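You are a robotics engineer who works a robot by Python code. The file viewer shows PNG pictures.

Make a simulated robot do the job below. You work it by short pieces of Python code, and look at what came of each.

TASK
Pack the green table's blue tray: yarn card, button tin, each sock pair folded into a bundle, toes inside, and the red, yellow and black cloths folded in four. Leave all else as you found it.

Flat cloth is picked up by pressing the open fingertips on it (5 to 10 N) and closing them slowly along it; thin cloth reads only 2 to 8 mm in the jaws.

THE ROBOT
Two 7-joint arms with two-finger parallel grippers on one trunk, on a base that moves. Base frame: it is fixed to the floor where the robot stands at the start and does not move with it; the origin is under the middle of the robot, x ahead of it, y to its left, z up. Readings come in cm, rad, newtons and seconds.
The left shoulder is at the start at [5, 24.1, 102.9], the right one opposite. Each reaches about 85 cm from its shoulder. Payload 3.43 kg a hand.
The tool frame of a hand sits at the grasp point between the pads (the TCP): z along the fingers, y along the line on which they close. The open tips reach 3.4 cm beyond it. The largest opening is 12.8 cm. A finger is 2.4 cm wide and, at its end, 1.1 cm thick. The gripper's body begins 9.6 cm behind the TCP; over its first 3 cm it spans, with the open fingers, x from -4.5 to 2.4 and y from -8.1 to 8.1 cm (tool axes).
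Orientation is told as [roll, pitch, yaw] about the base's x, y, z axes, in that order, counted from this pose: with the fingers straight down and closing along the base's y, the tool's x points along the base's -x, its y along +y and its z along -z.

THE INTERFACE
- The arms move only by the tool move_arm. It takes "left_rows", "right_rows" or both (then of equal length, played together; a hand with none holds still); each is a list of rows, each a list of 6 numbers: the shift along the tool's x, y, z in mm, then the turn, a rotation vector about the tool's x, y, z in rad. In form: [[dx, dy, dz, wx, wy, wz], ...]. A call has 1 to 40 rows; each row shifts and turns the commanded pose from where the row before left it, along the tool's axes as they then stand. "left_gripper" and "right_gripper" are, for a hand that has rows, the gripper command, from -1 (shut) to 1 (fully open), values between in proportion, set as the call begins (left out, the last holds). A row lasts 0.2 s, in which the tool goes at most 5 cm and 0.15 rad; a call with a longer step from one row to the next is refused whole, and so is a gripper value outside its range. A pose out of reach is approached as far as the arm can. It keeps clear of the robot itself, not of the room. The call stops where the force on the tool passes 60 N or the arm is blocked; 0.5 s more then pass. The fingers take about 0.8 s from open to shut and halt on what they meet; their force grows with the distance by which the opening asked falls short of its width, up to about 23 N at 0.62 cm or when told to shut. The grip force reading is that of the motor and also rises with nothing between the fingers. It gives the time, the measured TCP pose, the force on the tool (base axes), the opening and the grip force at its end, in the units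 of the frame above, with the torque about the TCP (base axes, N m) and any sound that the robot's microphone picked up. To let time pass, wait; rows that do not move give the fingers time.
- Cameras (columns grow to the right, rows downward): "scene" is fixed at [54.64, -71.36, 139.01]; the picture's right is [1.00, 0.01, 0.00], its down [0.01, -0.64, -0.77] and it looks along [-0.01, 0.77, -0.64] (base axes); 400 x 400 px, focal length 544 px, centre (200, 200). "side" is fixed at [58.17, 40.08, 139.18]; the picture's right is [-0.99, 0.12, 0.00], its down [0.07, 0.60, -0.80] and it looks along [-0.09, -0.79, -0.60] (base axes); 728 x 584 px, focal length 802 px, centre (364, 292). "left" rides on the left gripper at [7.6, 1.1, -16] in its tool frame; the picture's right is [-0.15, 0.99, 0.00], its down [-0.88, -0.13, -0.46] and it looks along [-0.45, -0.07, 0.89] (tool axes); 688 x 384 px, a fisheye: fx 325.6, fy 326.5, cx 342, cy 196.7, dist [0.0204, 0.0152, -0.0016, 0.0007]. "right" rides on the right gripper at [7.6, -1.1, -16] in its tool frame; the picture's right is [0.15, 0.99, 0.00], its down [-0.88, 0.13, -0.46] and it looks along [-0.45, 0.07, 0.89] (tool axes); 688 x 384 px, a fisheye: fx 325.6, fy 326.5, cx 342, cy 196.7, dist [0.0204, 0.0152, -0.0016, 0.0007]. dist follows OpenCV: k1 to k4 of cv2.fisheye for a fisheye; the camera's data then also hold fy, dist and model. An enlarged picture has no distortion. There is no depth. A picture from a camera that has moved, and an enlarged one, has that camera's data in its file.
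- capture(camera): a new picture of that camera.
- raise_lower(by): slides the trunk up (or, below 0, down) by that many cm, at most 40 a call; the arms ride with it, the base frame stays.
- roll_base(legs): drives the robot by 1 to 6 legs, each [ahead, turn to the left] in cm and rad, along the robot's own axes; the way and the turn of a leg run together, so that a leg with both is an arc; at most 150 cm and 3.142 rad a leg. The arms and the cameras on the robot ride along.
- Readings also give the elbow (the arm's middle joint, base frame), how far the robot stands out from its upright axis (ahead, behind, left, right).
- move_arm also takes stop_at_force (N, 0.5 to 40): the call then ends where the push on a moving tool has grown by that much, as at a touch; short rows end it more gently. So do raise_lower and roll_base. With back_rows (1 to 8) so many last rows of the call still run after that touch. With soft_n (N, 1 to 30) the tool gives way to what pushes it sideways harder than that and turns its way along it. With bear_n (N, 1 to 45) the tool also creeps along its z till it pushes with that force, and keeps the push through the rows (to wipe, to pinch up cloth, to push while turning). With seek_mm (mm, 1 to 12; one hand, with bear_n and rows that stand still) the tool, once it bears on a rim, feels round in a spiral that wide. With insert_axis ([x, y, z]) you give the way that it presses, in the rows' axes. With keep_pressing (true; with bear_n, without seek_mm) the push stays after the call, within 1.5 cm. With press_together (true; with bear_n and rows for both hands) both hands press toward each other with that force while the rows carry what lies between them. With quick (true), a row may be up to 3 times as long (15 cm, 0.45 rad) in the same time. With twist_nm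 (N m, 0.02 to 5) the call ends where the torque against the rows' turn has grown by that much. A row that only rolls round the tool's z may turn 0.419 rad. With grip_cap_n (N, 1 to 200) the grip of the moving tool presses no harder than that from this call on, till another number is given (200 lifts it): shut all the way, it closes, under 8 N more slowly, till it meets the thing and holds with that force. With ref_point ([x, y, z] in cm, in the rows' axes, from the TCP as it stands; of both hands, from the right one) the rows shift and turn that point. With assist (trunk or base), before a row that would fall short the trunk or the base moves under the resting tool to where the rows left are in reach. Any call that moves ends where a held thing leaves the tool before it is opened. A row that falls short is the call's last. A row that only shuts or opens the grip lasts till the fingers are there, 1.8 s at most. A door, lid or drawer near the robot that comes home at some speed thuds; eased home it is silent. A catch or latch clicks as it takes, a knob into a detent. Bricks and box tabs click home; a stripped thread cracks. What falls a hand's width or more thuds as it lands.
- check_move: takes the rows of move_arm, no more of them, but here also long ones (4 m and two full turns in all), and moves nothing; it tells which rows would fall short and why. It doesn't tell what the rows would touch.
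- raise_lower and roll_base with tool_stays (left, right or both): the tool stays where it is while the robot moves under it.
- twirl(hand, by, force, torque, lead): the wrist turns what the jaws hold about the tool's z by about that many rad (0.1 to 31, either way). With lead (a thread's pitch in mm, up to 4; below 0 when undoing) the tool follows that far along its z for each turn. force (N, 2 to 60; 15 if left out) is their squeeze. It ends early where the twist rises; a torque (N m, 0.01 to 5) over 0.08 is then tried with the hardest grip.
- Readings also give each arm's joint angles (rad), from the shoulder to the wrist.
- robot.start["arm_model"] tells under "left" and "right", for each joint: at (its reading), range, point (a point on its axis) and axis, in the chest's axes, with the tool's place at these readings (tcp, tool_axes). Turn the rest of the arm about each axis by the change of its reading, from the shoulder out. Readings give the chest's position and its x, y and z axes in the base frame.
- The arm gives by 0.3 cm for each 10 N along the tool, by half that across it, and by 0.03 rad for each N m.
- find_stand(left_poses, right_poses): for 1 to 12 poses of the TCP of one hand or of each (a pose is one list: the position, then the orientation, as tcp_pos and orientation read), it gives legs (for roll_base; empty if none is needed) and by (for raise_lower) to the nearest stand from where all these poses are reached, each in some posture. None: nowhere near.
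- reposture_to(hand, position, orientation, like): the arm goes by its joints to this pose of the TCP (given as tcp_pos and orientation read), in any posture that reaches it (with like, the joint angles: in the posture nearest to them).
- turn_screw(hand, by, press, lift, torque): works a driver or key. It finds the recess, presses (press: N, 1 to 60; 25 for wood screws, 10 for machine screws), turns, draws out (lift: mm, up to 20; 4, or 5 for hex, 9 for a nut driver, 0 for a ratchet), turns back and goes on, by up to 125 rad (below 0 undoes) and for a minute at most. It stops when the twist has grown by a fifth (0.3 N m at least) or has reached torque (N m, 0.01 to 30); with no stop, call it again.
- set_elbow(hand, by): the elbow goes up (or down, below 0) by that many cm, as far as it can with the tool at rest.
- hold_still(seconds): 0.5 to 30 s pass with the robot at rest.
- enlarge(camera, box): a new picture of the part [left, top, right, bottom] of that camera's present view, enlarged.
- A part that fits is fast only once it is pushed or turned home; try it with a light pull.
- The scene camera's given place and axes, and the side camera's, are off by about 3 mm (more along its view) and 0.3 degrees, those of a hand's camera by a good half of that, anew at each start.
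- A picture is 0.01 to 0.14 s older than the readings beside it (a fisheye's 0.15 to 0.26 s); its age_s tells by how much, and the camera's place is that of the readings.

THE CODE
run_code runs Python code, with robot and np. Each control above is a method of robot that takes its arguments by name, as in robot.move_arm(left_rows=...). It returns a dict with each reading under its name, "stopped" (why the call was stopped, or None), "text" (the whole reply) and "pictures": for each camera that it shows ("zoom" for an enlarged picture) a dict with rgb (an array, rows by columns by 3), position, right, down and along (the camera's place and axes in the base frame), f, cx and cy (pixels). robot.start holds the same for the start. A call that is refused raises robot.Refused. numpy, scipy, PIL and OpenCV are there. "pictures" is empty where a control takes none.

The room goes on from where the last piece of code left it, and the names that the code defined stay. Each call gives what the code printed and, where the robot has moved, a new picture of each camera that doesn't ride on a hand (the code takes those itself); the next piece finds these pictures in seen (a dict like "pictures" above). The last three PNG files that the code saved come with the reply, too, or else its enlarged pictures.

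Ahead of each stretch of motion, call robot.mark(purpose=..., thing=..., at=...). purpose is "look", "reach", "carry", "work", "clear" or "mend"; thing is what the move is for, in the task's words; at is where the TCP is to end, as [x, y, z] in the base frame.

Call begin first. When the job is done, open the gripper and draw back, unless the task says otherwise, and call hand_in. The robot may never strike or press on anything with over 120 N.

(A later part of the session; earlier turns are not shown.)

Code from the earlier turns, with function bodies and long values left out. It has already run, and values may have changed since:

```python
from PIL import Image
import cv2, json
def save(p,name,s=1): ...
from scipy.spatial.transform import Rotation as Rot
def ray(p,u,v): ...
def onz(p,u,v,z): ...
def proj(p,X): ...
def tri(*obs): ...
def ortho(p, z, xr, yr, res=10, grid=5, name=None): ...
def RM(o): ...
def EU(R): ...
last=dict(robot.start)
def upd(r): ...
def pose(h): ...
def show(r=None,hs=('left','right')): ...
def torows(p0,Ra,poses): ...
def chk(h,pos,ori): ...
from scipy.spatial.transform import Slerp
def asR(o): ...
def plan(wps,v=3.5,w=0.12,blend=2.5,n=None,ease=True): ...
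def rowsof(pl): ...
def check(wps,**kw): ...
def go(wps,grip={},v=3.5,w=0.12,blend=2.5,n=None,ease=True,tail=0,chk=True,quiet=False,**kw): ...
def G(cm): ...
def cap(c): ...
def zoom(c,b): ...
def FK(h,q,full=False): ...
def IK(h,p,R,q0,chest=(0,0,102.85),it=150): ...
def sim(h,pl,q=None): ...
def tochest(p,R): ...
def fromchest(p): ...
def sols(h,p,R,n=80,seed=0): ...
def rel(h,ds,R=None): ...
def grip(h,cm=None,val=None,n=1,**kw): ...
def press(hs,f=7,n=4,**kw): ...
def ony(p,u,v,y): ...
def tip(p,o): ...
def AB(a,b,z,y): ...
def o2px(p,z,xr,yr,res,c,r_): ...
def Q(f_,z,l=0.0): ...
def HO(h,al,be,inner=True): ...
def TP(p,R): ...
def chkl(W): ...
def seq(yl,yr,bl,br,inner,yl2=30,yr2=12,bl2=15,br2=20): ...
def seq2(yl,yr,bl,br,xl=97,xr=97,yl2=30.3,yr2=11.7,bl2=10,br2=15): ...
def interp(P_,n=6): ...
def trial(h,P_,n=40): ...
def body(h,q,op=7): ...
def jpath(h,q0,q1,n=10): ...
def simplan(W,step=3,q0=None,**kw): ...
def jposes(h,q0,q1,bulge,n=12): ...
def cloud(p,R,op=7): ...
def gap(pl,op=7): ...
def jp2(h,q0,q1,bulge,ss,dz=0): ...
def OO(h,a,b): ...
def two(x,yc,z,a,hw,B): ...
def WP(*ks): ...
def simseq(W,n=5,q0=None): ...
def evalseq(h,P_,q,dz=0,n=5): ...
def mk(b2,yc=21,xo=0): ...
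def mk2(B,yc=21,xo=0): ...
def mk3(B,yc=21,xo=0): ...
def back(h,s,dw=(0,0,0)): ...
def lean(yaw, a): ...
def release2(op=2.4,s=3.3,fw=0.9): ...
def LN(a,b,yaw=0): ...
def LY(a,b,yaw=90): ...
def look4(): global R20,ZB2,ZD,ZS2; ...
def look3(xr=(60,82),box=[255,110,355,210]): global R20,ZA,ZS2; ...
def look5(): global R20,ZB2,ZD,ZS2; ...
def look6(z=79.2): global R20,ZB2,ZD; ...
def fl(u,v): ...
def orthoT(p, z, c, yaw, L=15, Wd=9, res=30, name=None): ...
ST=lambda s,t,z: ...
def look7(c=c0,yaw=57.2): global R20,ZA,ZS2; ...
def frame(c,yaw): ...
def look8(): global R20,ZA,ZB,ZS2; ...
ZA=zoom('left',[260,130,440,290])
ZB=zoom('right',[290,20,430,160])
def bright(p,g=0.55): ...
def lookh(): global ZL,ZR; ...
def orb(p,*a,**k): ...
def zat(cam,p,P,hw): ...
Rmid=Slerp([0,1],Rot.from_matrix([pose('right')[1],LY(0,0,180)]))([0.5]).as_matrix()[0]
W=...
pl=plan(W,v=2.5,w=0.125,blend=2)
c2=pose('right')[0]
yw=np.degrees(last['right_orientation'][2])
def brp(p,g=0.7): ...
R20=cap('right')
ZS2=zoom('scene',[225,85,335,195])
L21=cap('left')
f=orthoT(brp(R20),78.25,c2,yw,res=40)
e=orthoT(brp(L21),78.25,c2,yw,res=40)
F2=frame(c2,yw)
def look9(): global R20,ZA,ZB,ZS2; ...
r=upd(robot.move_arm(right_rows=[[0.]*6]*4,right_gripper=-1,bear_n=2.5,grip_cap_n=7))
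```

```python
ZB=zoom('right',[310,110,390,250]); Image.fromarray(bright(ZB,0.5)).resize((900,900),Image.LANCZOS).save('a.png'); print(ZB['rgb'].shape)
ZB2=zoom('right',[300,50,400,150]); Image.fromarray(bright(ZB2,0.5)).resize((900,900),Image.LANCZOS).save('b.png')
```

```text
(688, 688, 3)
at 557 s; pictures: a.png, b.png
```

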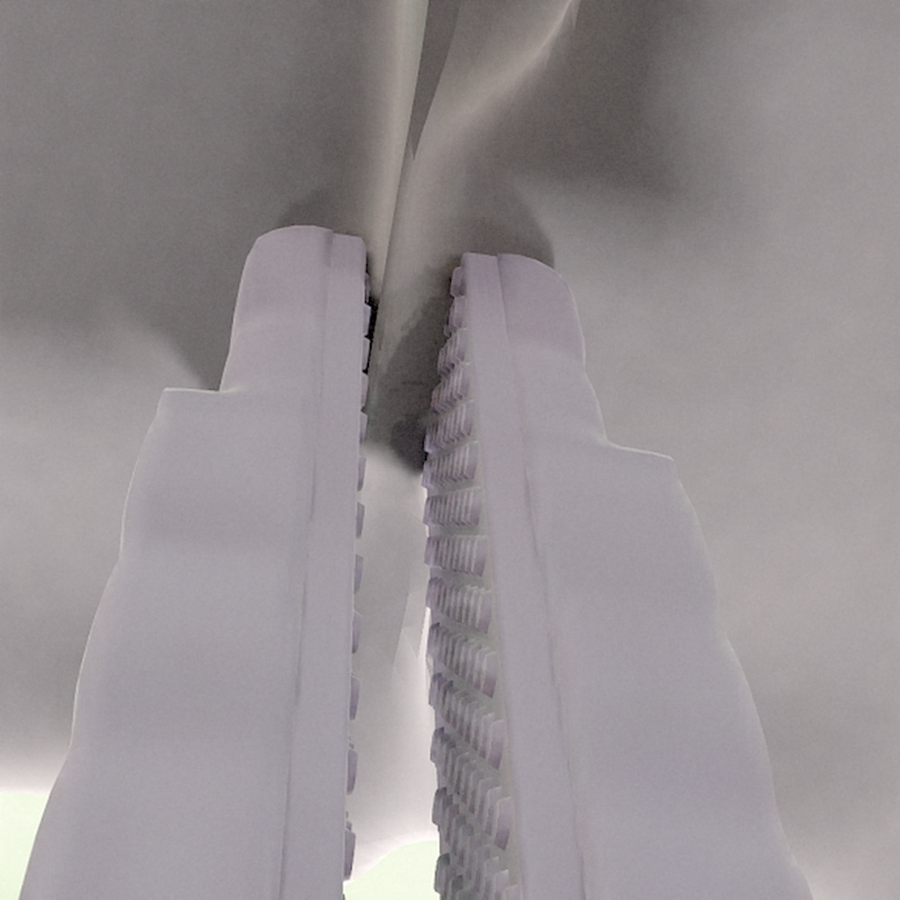

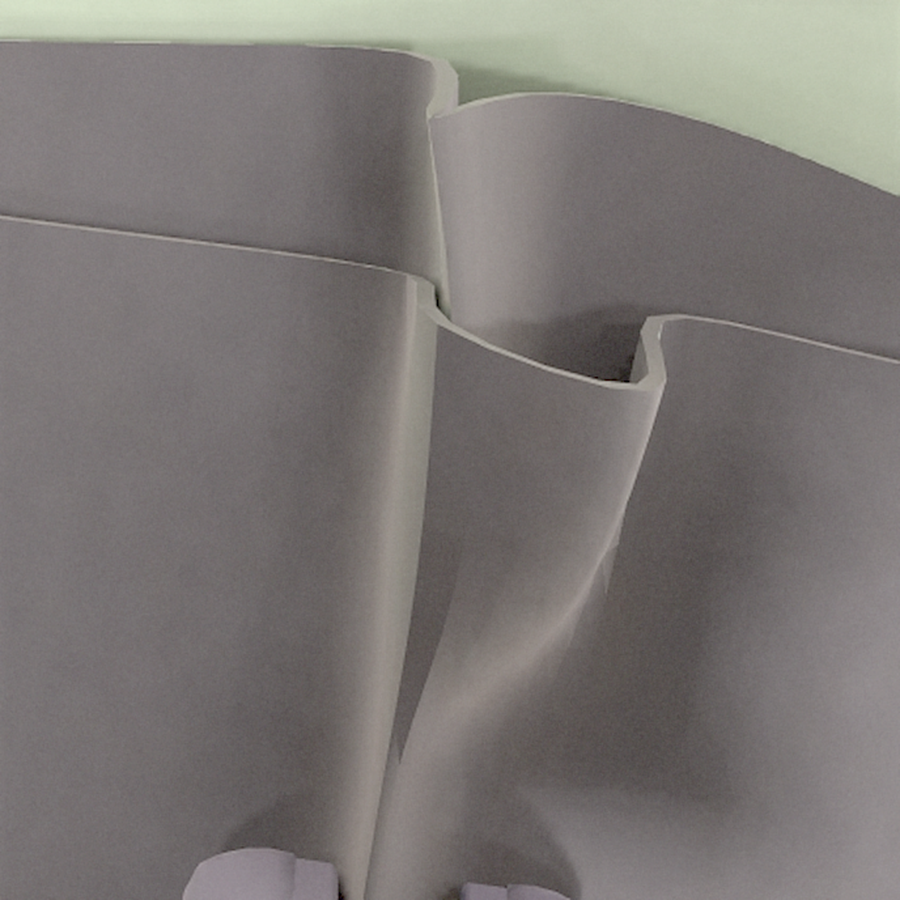

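```python
r=upd(robot.move_arm(right_rows=[[0.]*6]*5,right_gripper=-1,grip_cap_n=25)); show(r,['right'])
look9()
```

```text
t 557.8 stopped None base [29.7, 9.64, 0.011] chest [29.72, 9.25, 102.5] out [49.0, 28.0, 60.0, 30.0]
  right [68.22, 20.79, 81.9] [0.003, -0.003, 3.136] F [-1.0, 1.0, 2.5] open 0.82 gf 9.7 q [1.609, -0.117, -1.515, 1.414, 1.604, -1.63, -1.595] elb [65.4, -9.0, 103.8]
at 558 s; pictures: scene, side, c.png, a.png
```

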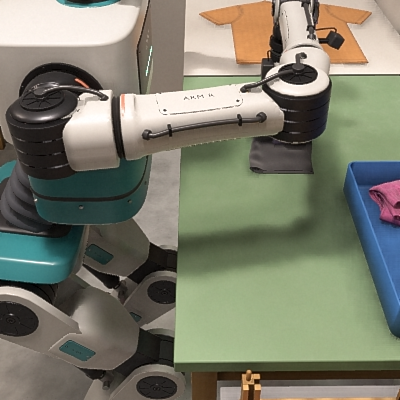

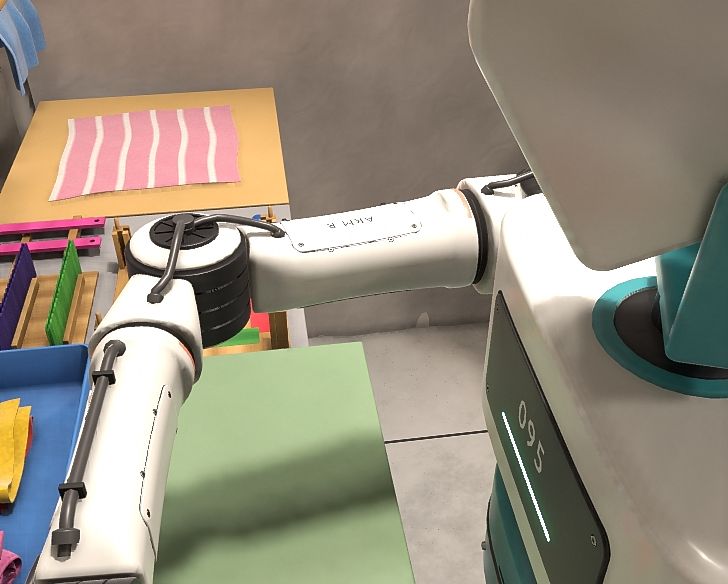

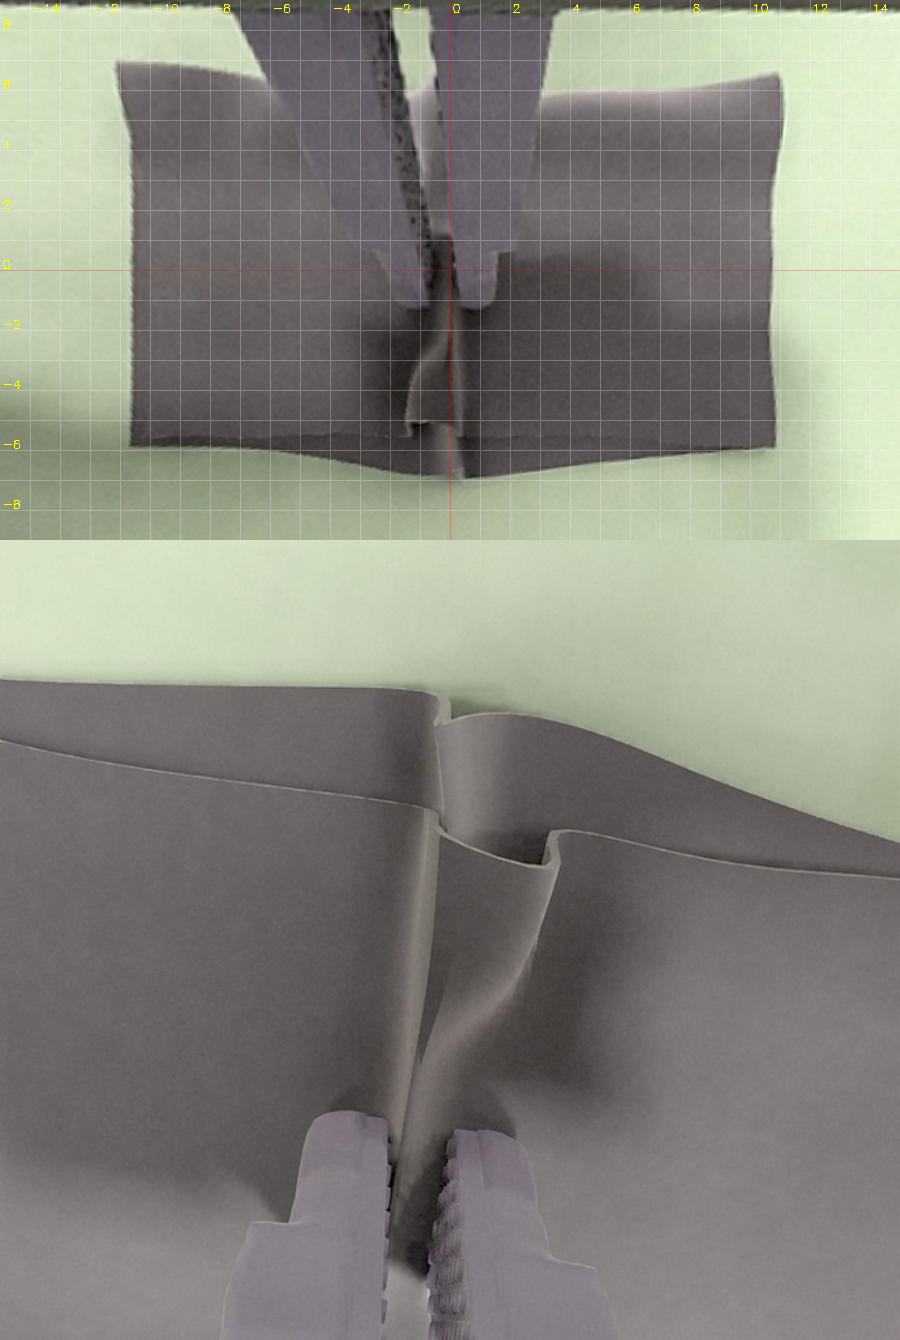

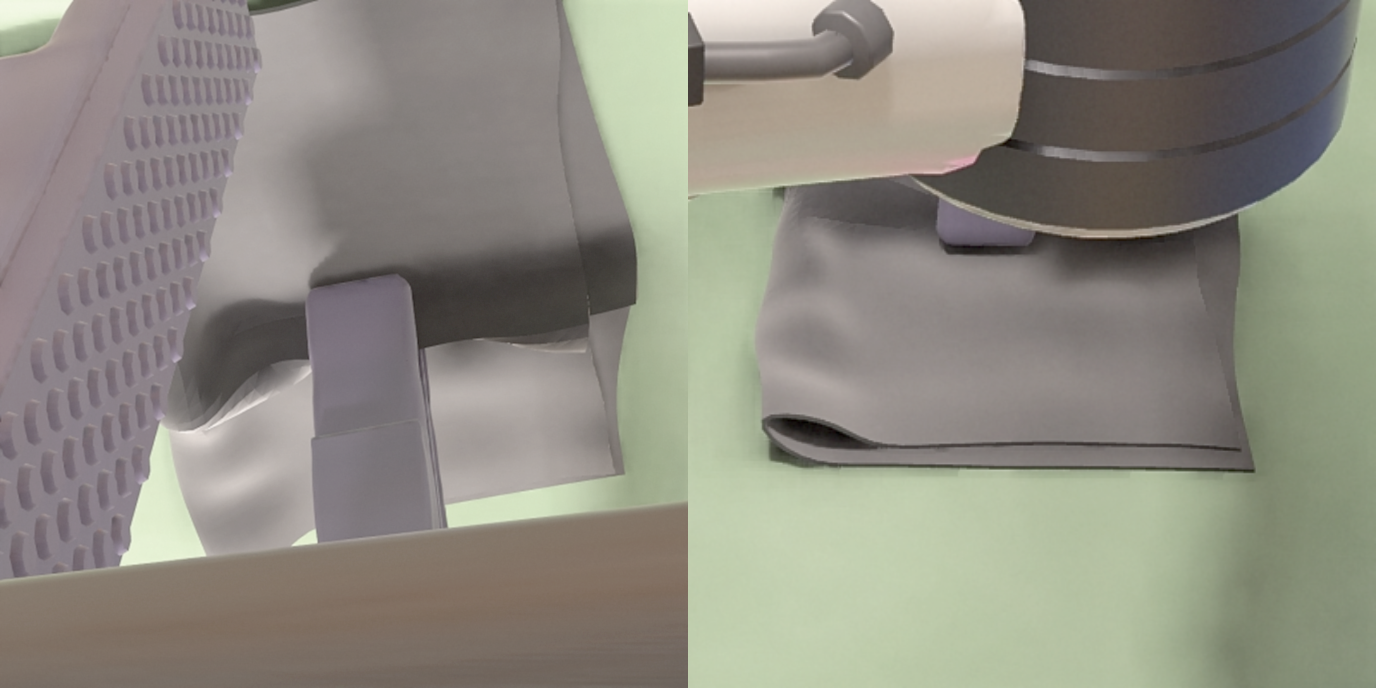

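```python
r=upd(robot.move_arm(right_rows=rel('right',[(0,0,0.04),(0,0,0.04),(0,0,0.08),(0,0,0.14)])+[[0.]*6]*2,right_gripper=-1,grip_cap_n=25)); show(r,['right'])
look9()
```

```text
t 559.1 stopped None base [29.7, 9.64, 0.011] chest [29.73, 9.26, 102.49] out [49.0, 28.0, 60.0, 30.0]
  right [68.2, 20.79, 82.04] [0.003, -0.005, 3.136] F [-1.7, 3.1, 0.2] open 0.75 gf 8.7 q [1.611, -0.117, -1.513, 1.414, 1.606, -1.634, -1.595] elb [65.4, -9.0, 103.8]
at 559 s; pictures: scene, side, c.png, a.png
```

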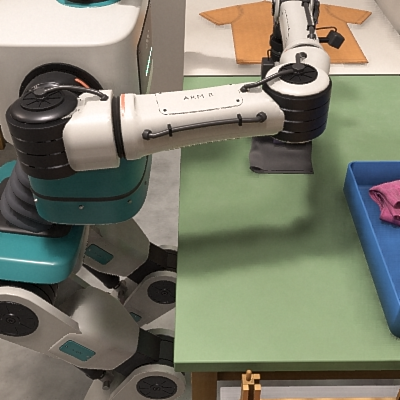

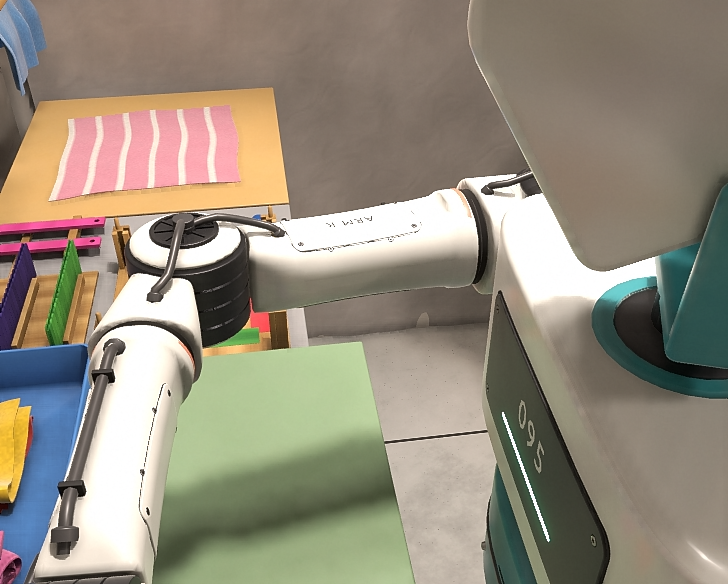

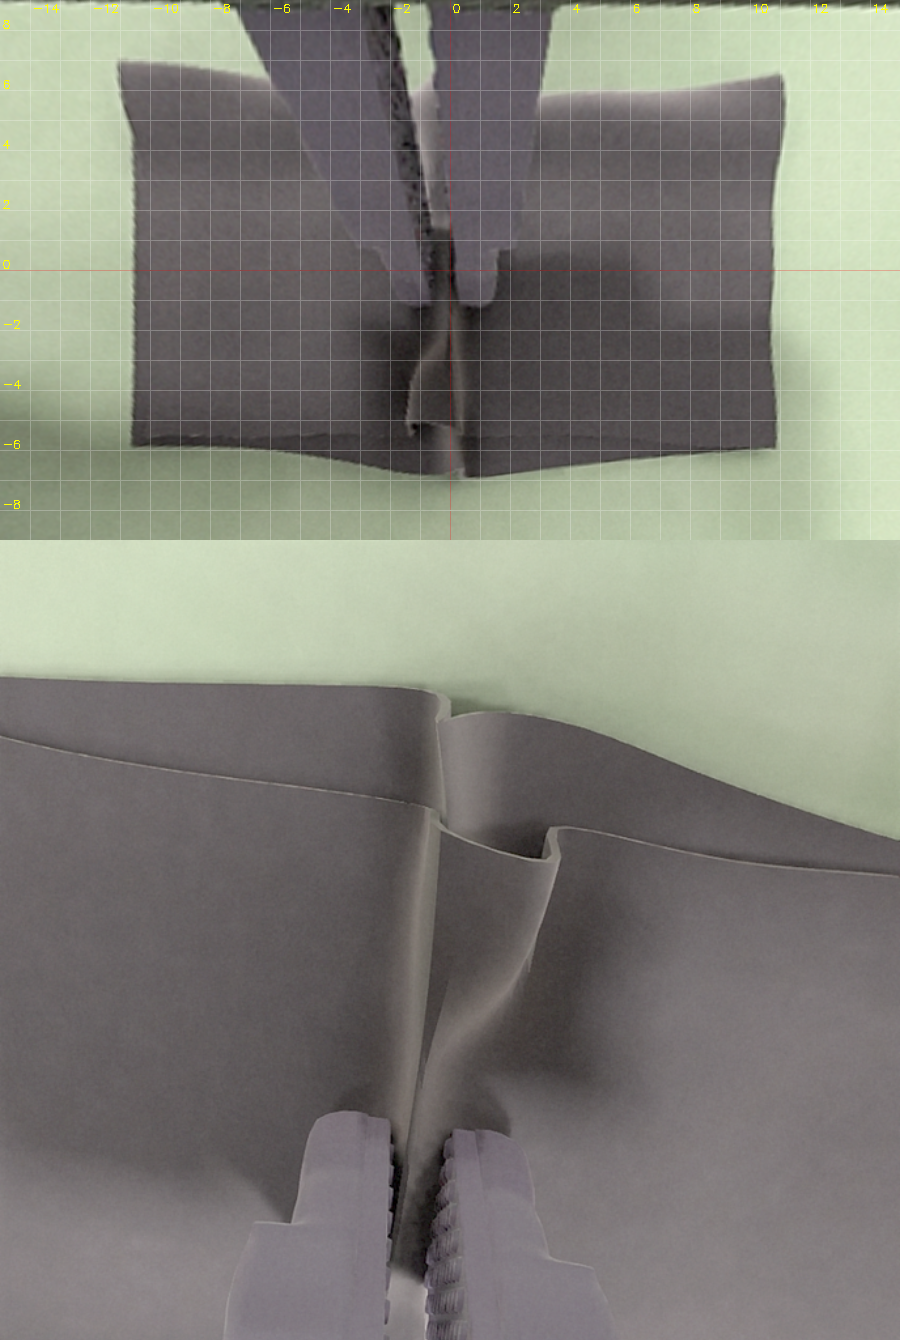

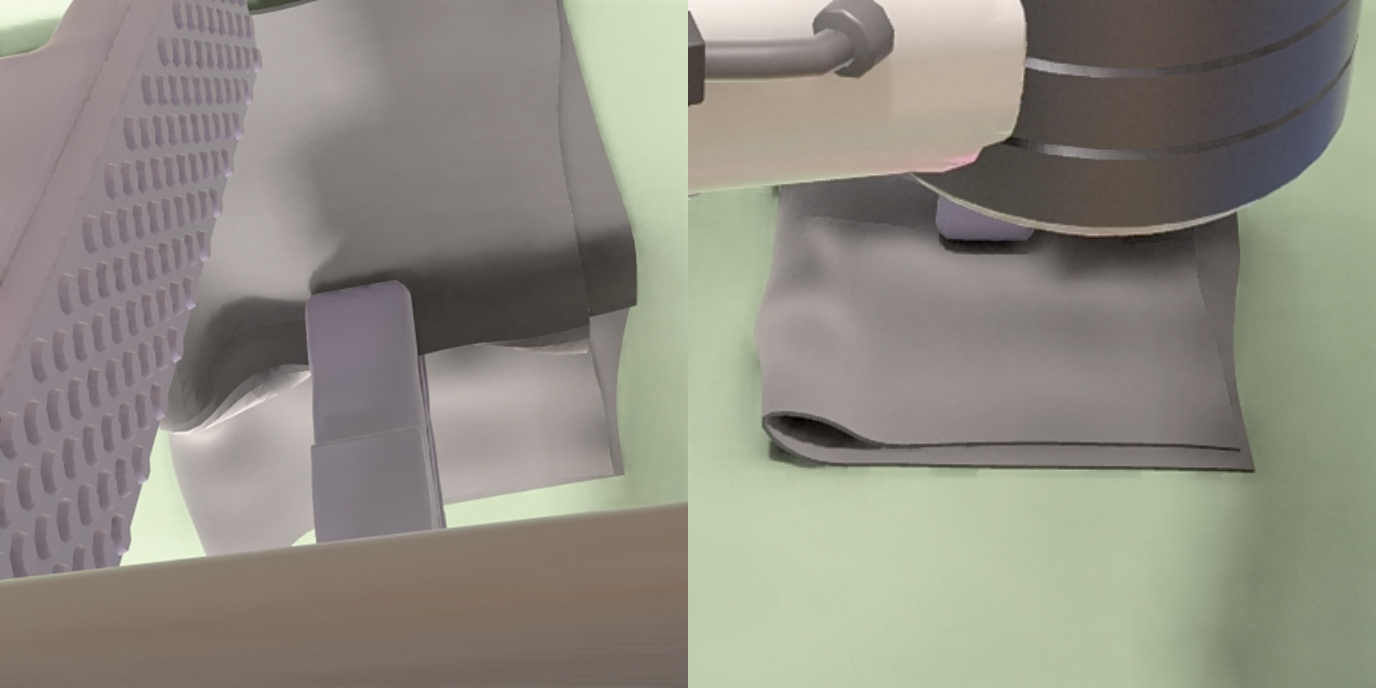

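```python
r=upd(robot.move_arm(right_rows=[[0.]*6]*6,right_gripper=-1,grip_cap_n=200)); show(r,['right'])
look9()
```

```text
t 560.4 stopped None base [29.7, 9.64, 0.011] chest [29.73, 9.26, 102.5] out [49.0, 28.0, 60.0, 30.0]
  right [68.2, 20.79, 82.04] [0.003, -0.005, 3.136] F [-2.2, 2.6, 0.9] open 0.75 gf 8.2 q [1.609, -0.117, -1.513, 1.414, 1.606, -1.634, -1.595] elb [65.4, -9.0, 103.8]
at 560 s; pictures: scene, side, c.png, a.png
```

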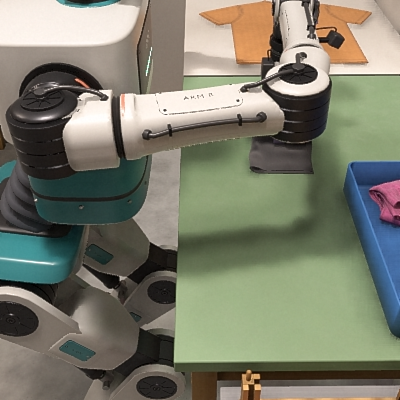

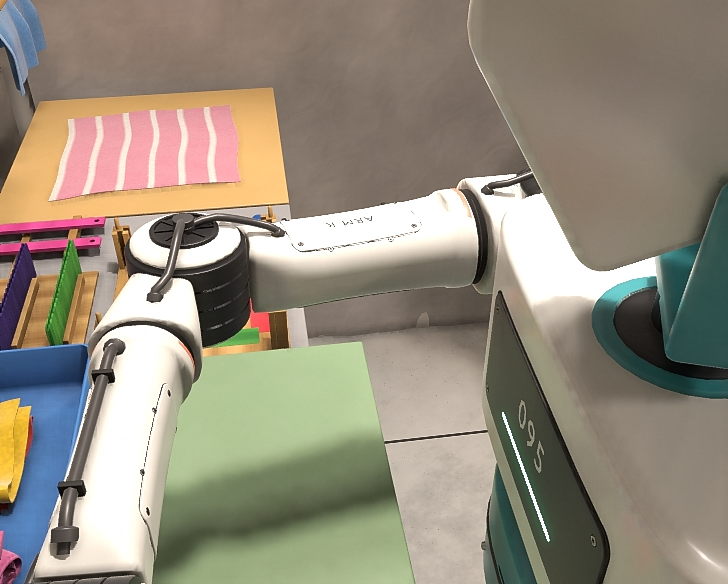

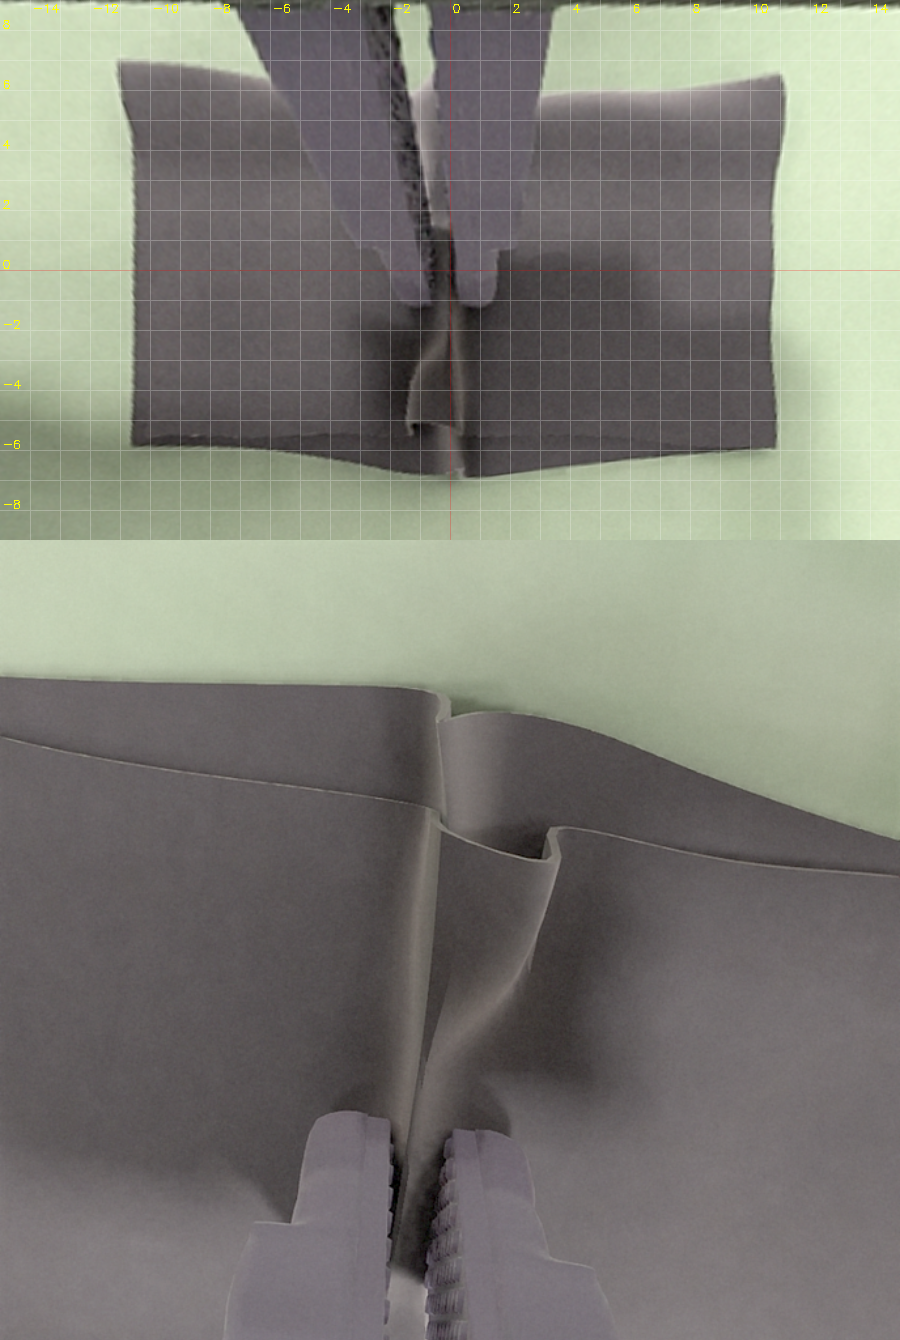

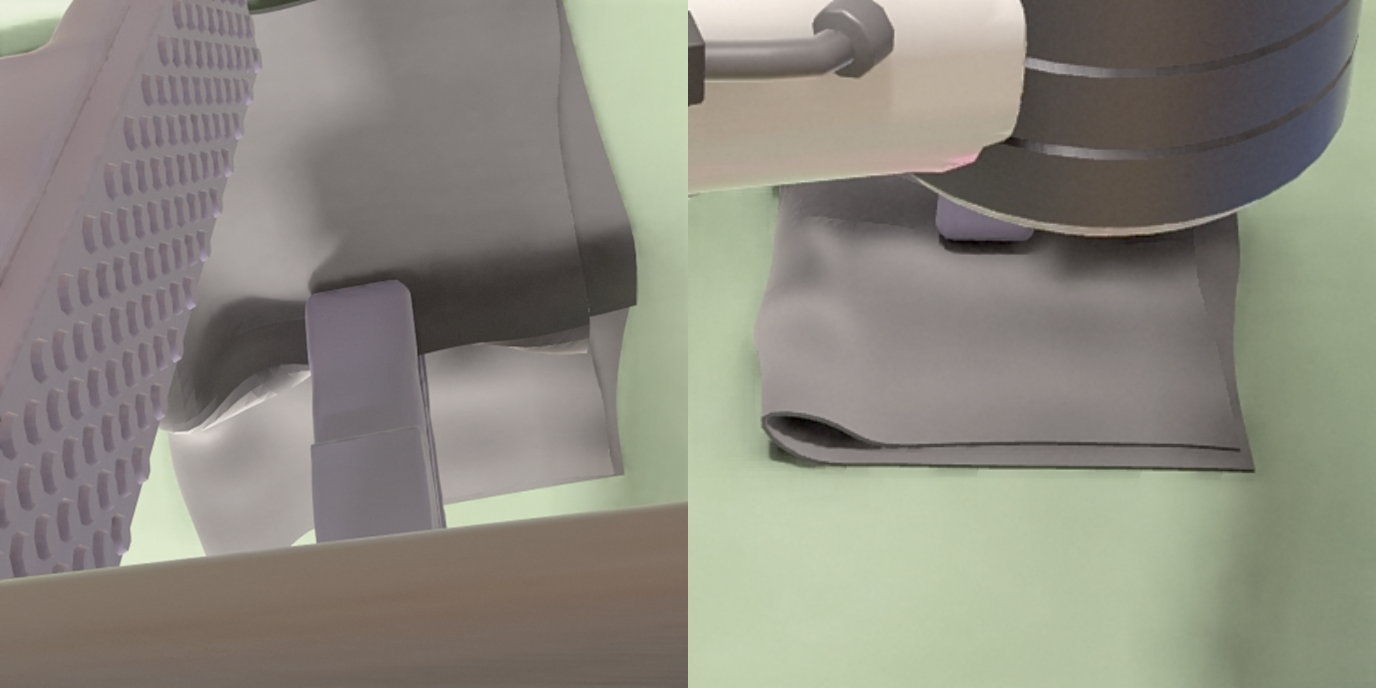

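```python
r=upd(robot.move_arm(right_rows=rel('right',[(0,0,0.15)]*3)+[[0.]*6]*2,right_gripper=-1,grip_cap_n=200)); show(r,['right'])
look9()
```

```text
t 561.5 stopped None base [29.7, 9.64, 0.011] chest [29.74, 9.26, 102.49] out [49.0, 28.0, 60.0, 30.0]
  right [68.18, 20.82, 82.42] [0.003, -0.005, 3.136] F [-1.7, 3.4, 0.9] open 0.61 gf 5.2 q [1.616, -0.119, -1.506, 1.412, 1.611, -1.639, -1.595] elb [65.4, -9.0, 104.0]
at 562 s; pictures: scene, side, c.png, a.png
```

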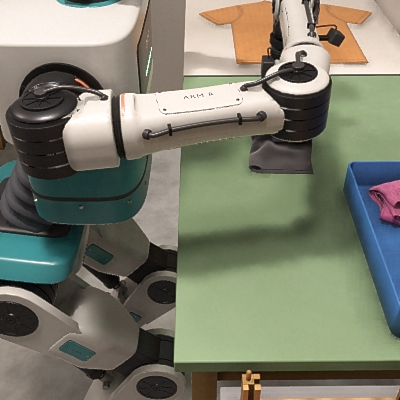

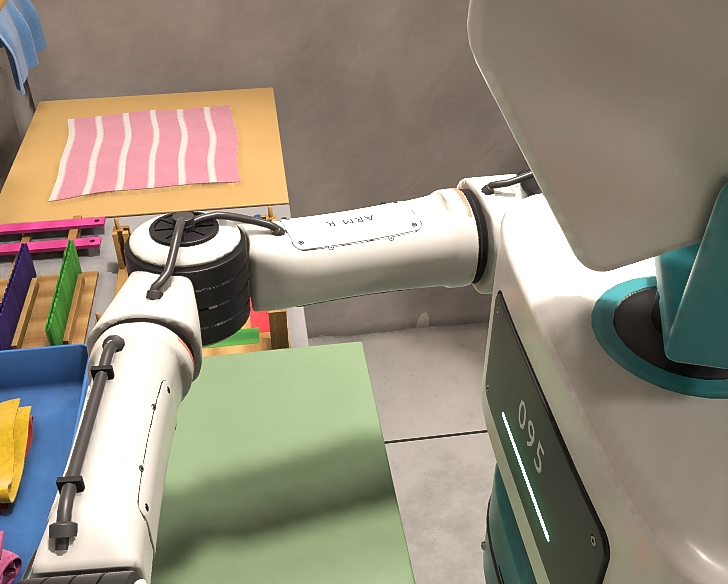

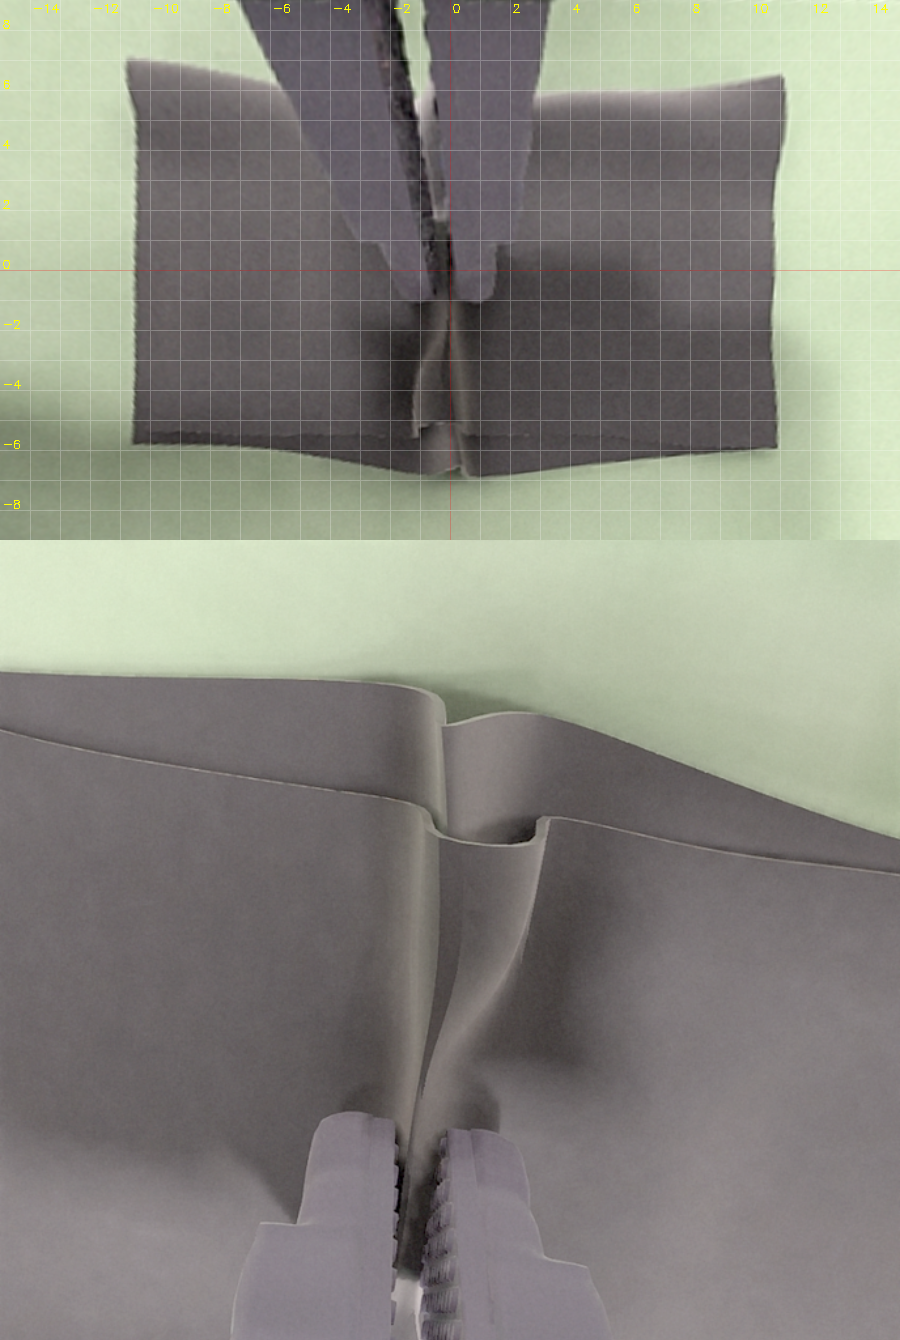

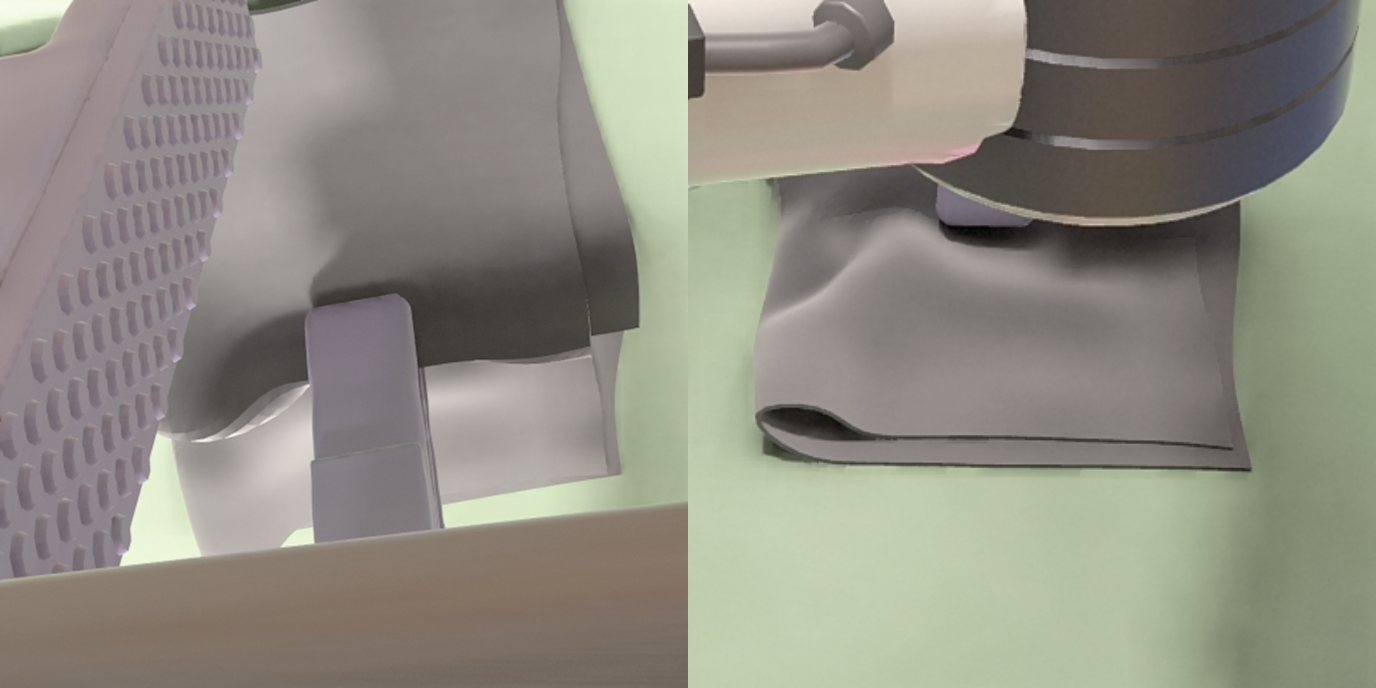

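```python
r=upd(robot.move_arm(right_rows=rel('right',[(0,0,0.15)]*3)+[[0.]*6]*2,right_gripper=-1,grip_cap_n=25)); show(r,['right'])
look9()
```

```text
t 562.7 stopped None base [29.7, 9.64, 0.011] chest [29.73, 9.25, 102.5] out [49.0, 28.0, 60.0, 30.0]
  right [68.18, 20.79, 82.88] [0.003, -0.005, 3.135] F [0.1, 1.6, 0.6] open 0.41 gf 23.0 q [1.623, -0.119, -1.499, 1.41, 1.616, -1.648, -1.595] elb [65.4, -8.9, 104.2]
at 563 s; pictures: scene, side, c.png, a.png
```

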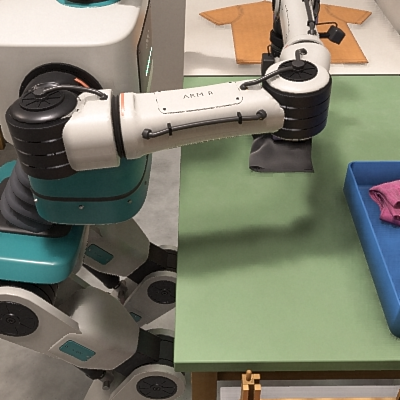

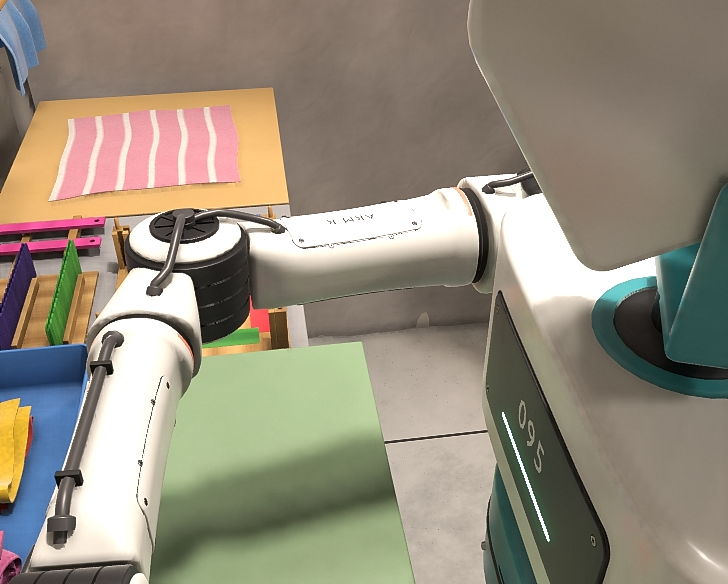

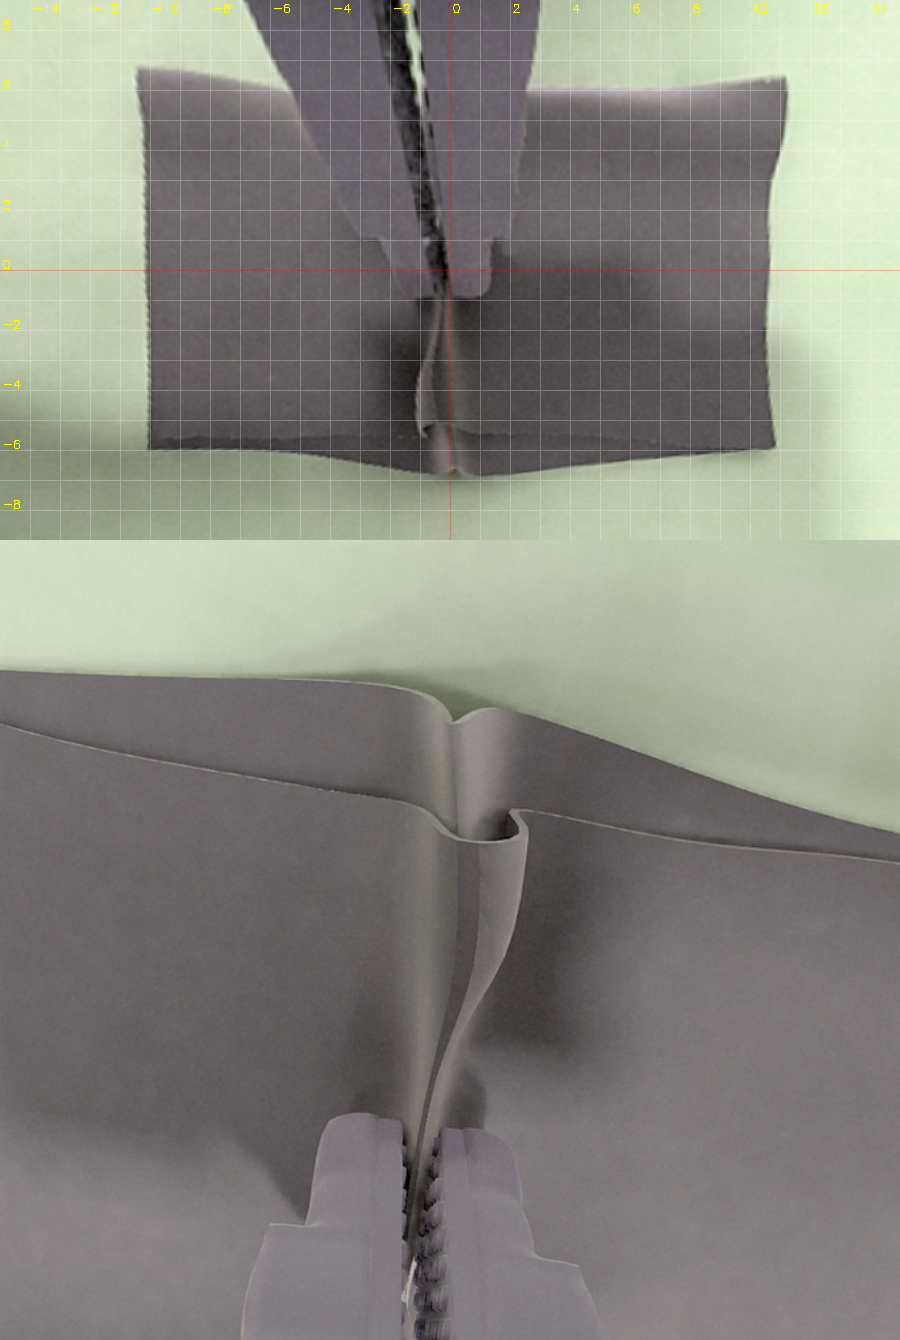

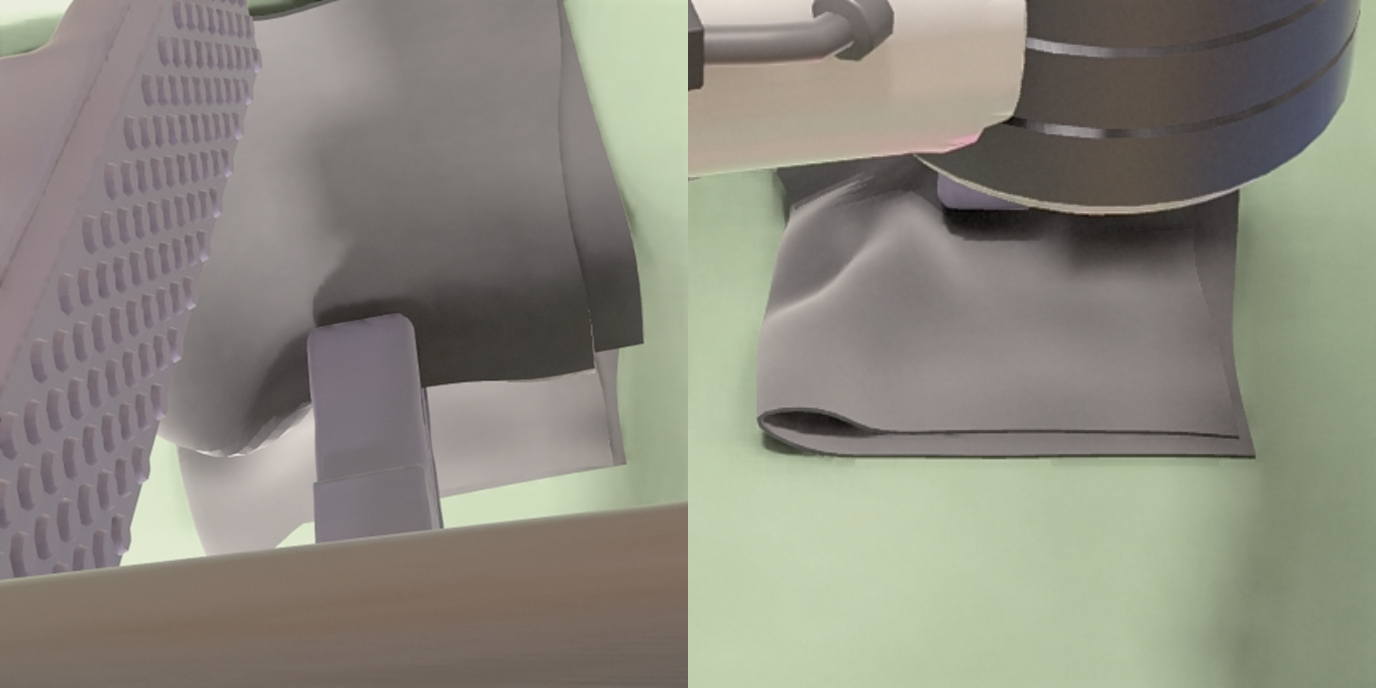

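```python
p=pose('right')[0]
W={'right':[TP([p[0],p[1],88.5],LY(0,0,172)),TP([68.8,19,92],LY(0,0,140)),TP([70,10,92.3],LY(0,0,95))]}
simplan(W,v=1.8,w=0.11,blend=2,step=5)
robot.mark(purpose='work',thing='black cloth',at=[70,10,95.7])
go(W,v=1.8,w=0.11,blend=2,tail=3)
R20=cap('right'); ZS2=zoom('scene',[240,70,350,190]); ZB=zoom('right',[280,20,440,180]); L=cap('left'); ZA=zat('left',L,[70,10,86],60)
Image.fromarray(cv2.resize(bright(ZS2,0.6),(800,800))).save('b.png'); Image.fromarray(np.hstack([bright(ZB,0.6),bright(ZA,0.6)])).save('c.png')
```

```text
right 20 rows
   0 True tcp [68.18 20.79 83.45] q [ 1.63 -0.12 -1.49  1.41  1.62 -1.66 -1.59] minz 80.0 maxx 78.3 el [ 65.  -9. 105.] wr [ 68.  21. 107.]
   5 True tcp [68.21 20.72 91.29] q [ 1.76 -0.14 -1.38  1.34  1.72 -1.77 -1.47] minz 87.9 maxx 78.1 el [ 65.  -8. 109.] wr [ 68.  21. 115.]
  10 True tcp [68.74 19.09 94.98] q [ 1.84 -0.1  -1.36  1.33  1.79 -1.81 -1.01] minz 91.6 maxx 76.8 el [ 64. -10. 111.] wr [ 69.  19. 119.]
  15 True tcp [69.5  13.64 95.57] q [ 1.85  0.08 -1.37  1.48  1.84 -1.81 -0.51] minz 92.2 maxx 77.9 el [ 65. -15. 112.] wr [ 69.  14. 119.]
  19 True tcp [70.  10.  95.7] q [ 1.86  0.19 -1.39  1.56  1.86 -1.81 -0.22] minz 92.3 maxx 78.3 el [ 64. -19. 112.] wr [ 70.  10. 119.]
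t 567.4 stopped None base [29.7, 9.64, 0.011] chest [29.74, 9.26, 102.44] out [49.0, 28.0, 60.0, 34.0]
  right [69.98, 10.04, 95.65] [-0.004, 0.0, 1.665] F [0.2, 1.6, -2.4] open 0.34 gf 23.0 q [1.934, 0.199, -1.47, 1.566, 1.927, -1.737, -0.244] elb [63.6, -18.8, 113.6]
at 568 s; pictures: scene, side, b.png, c.png
```

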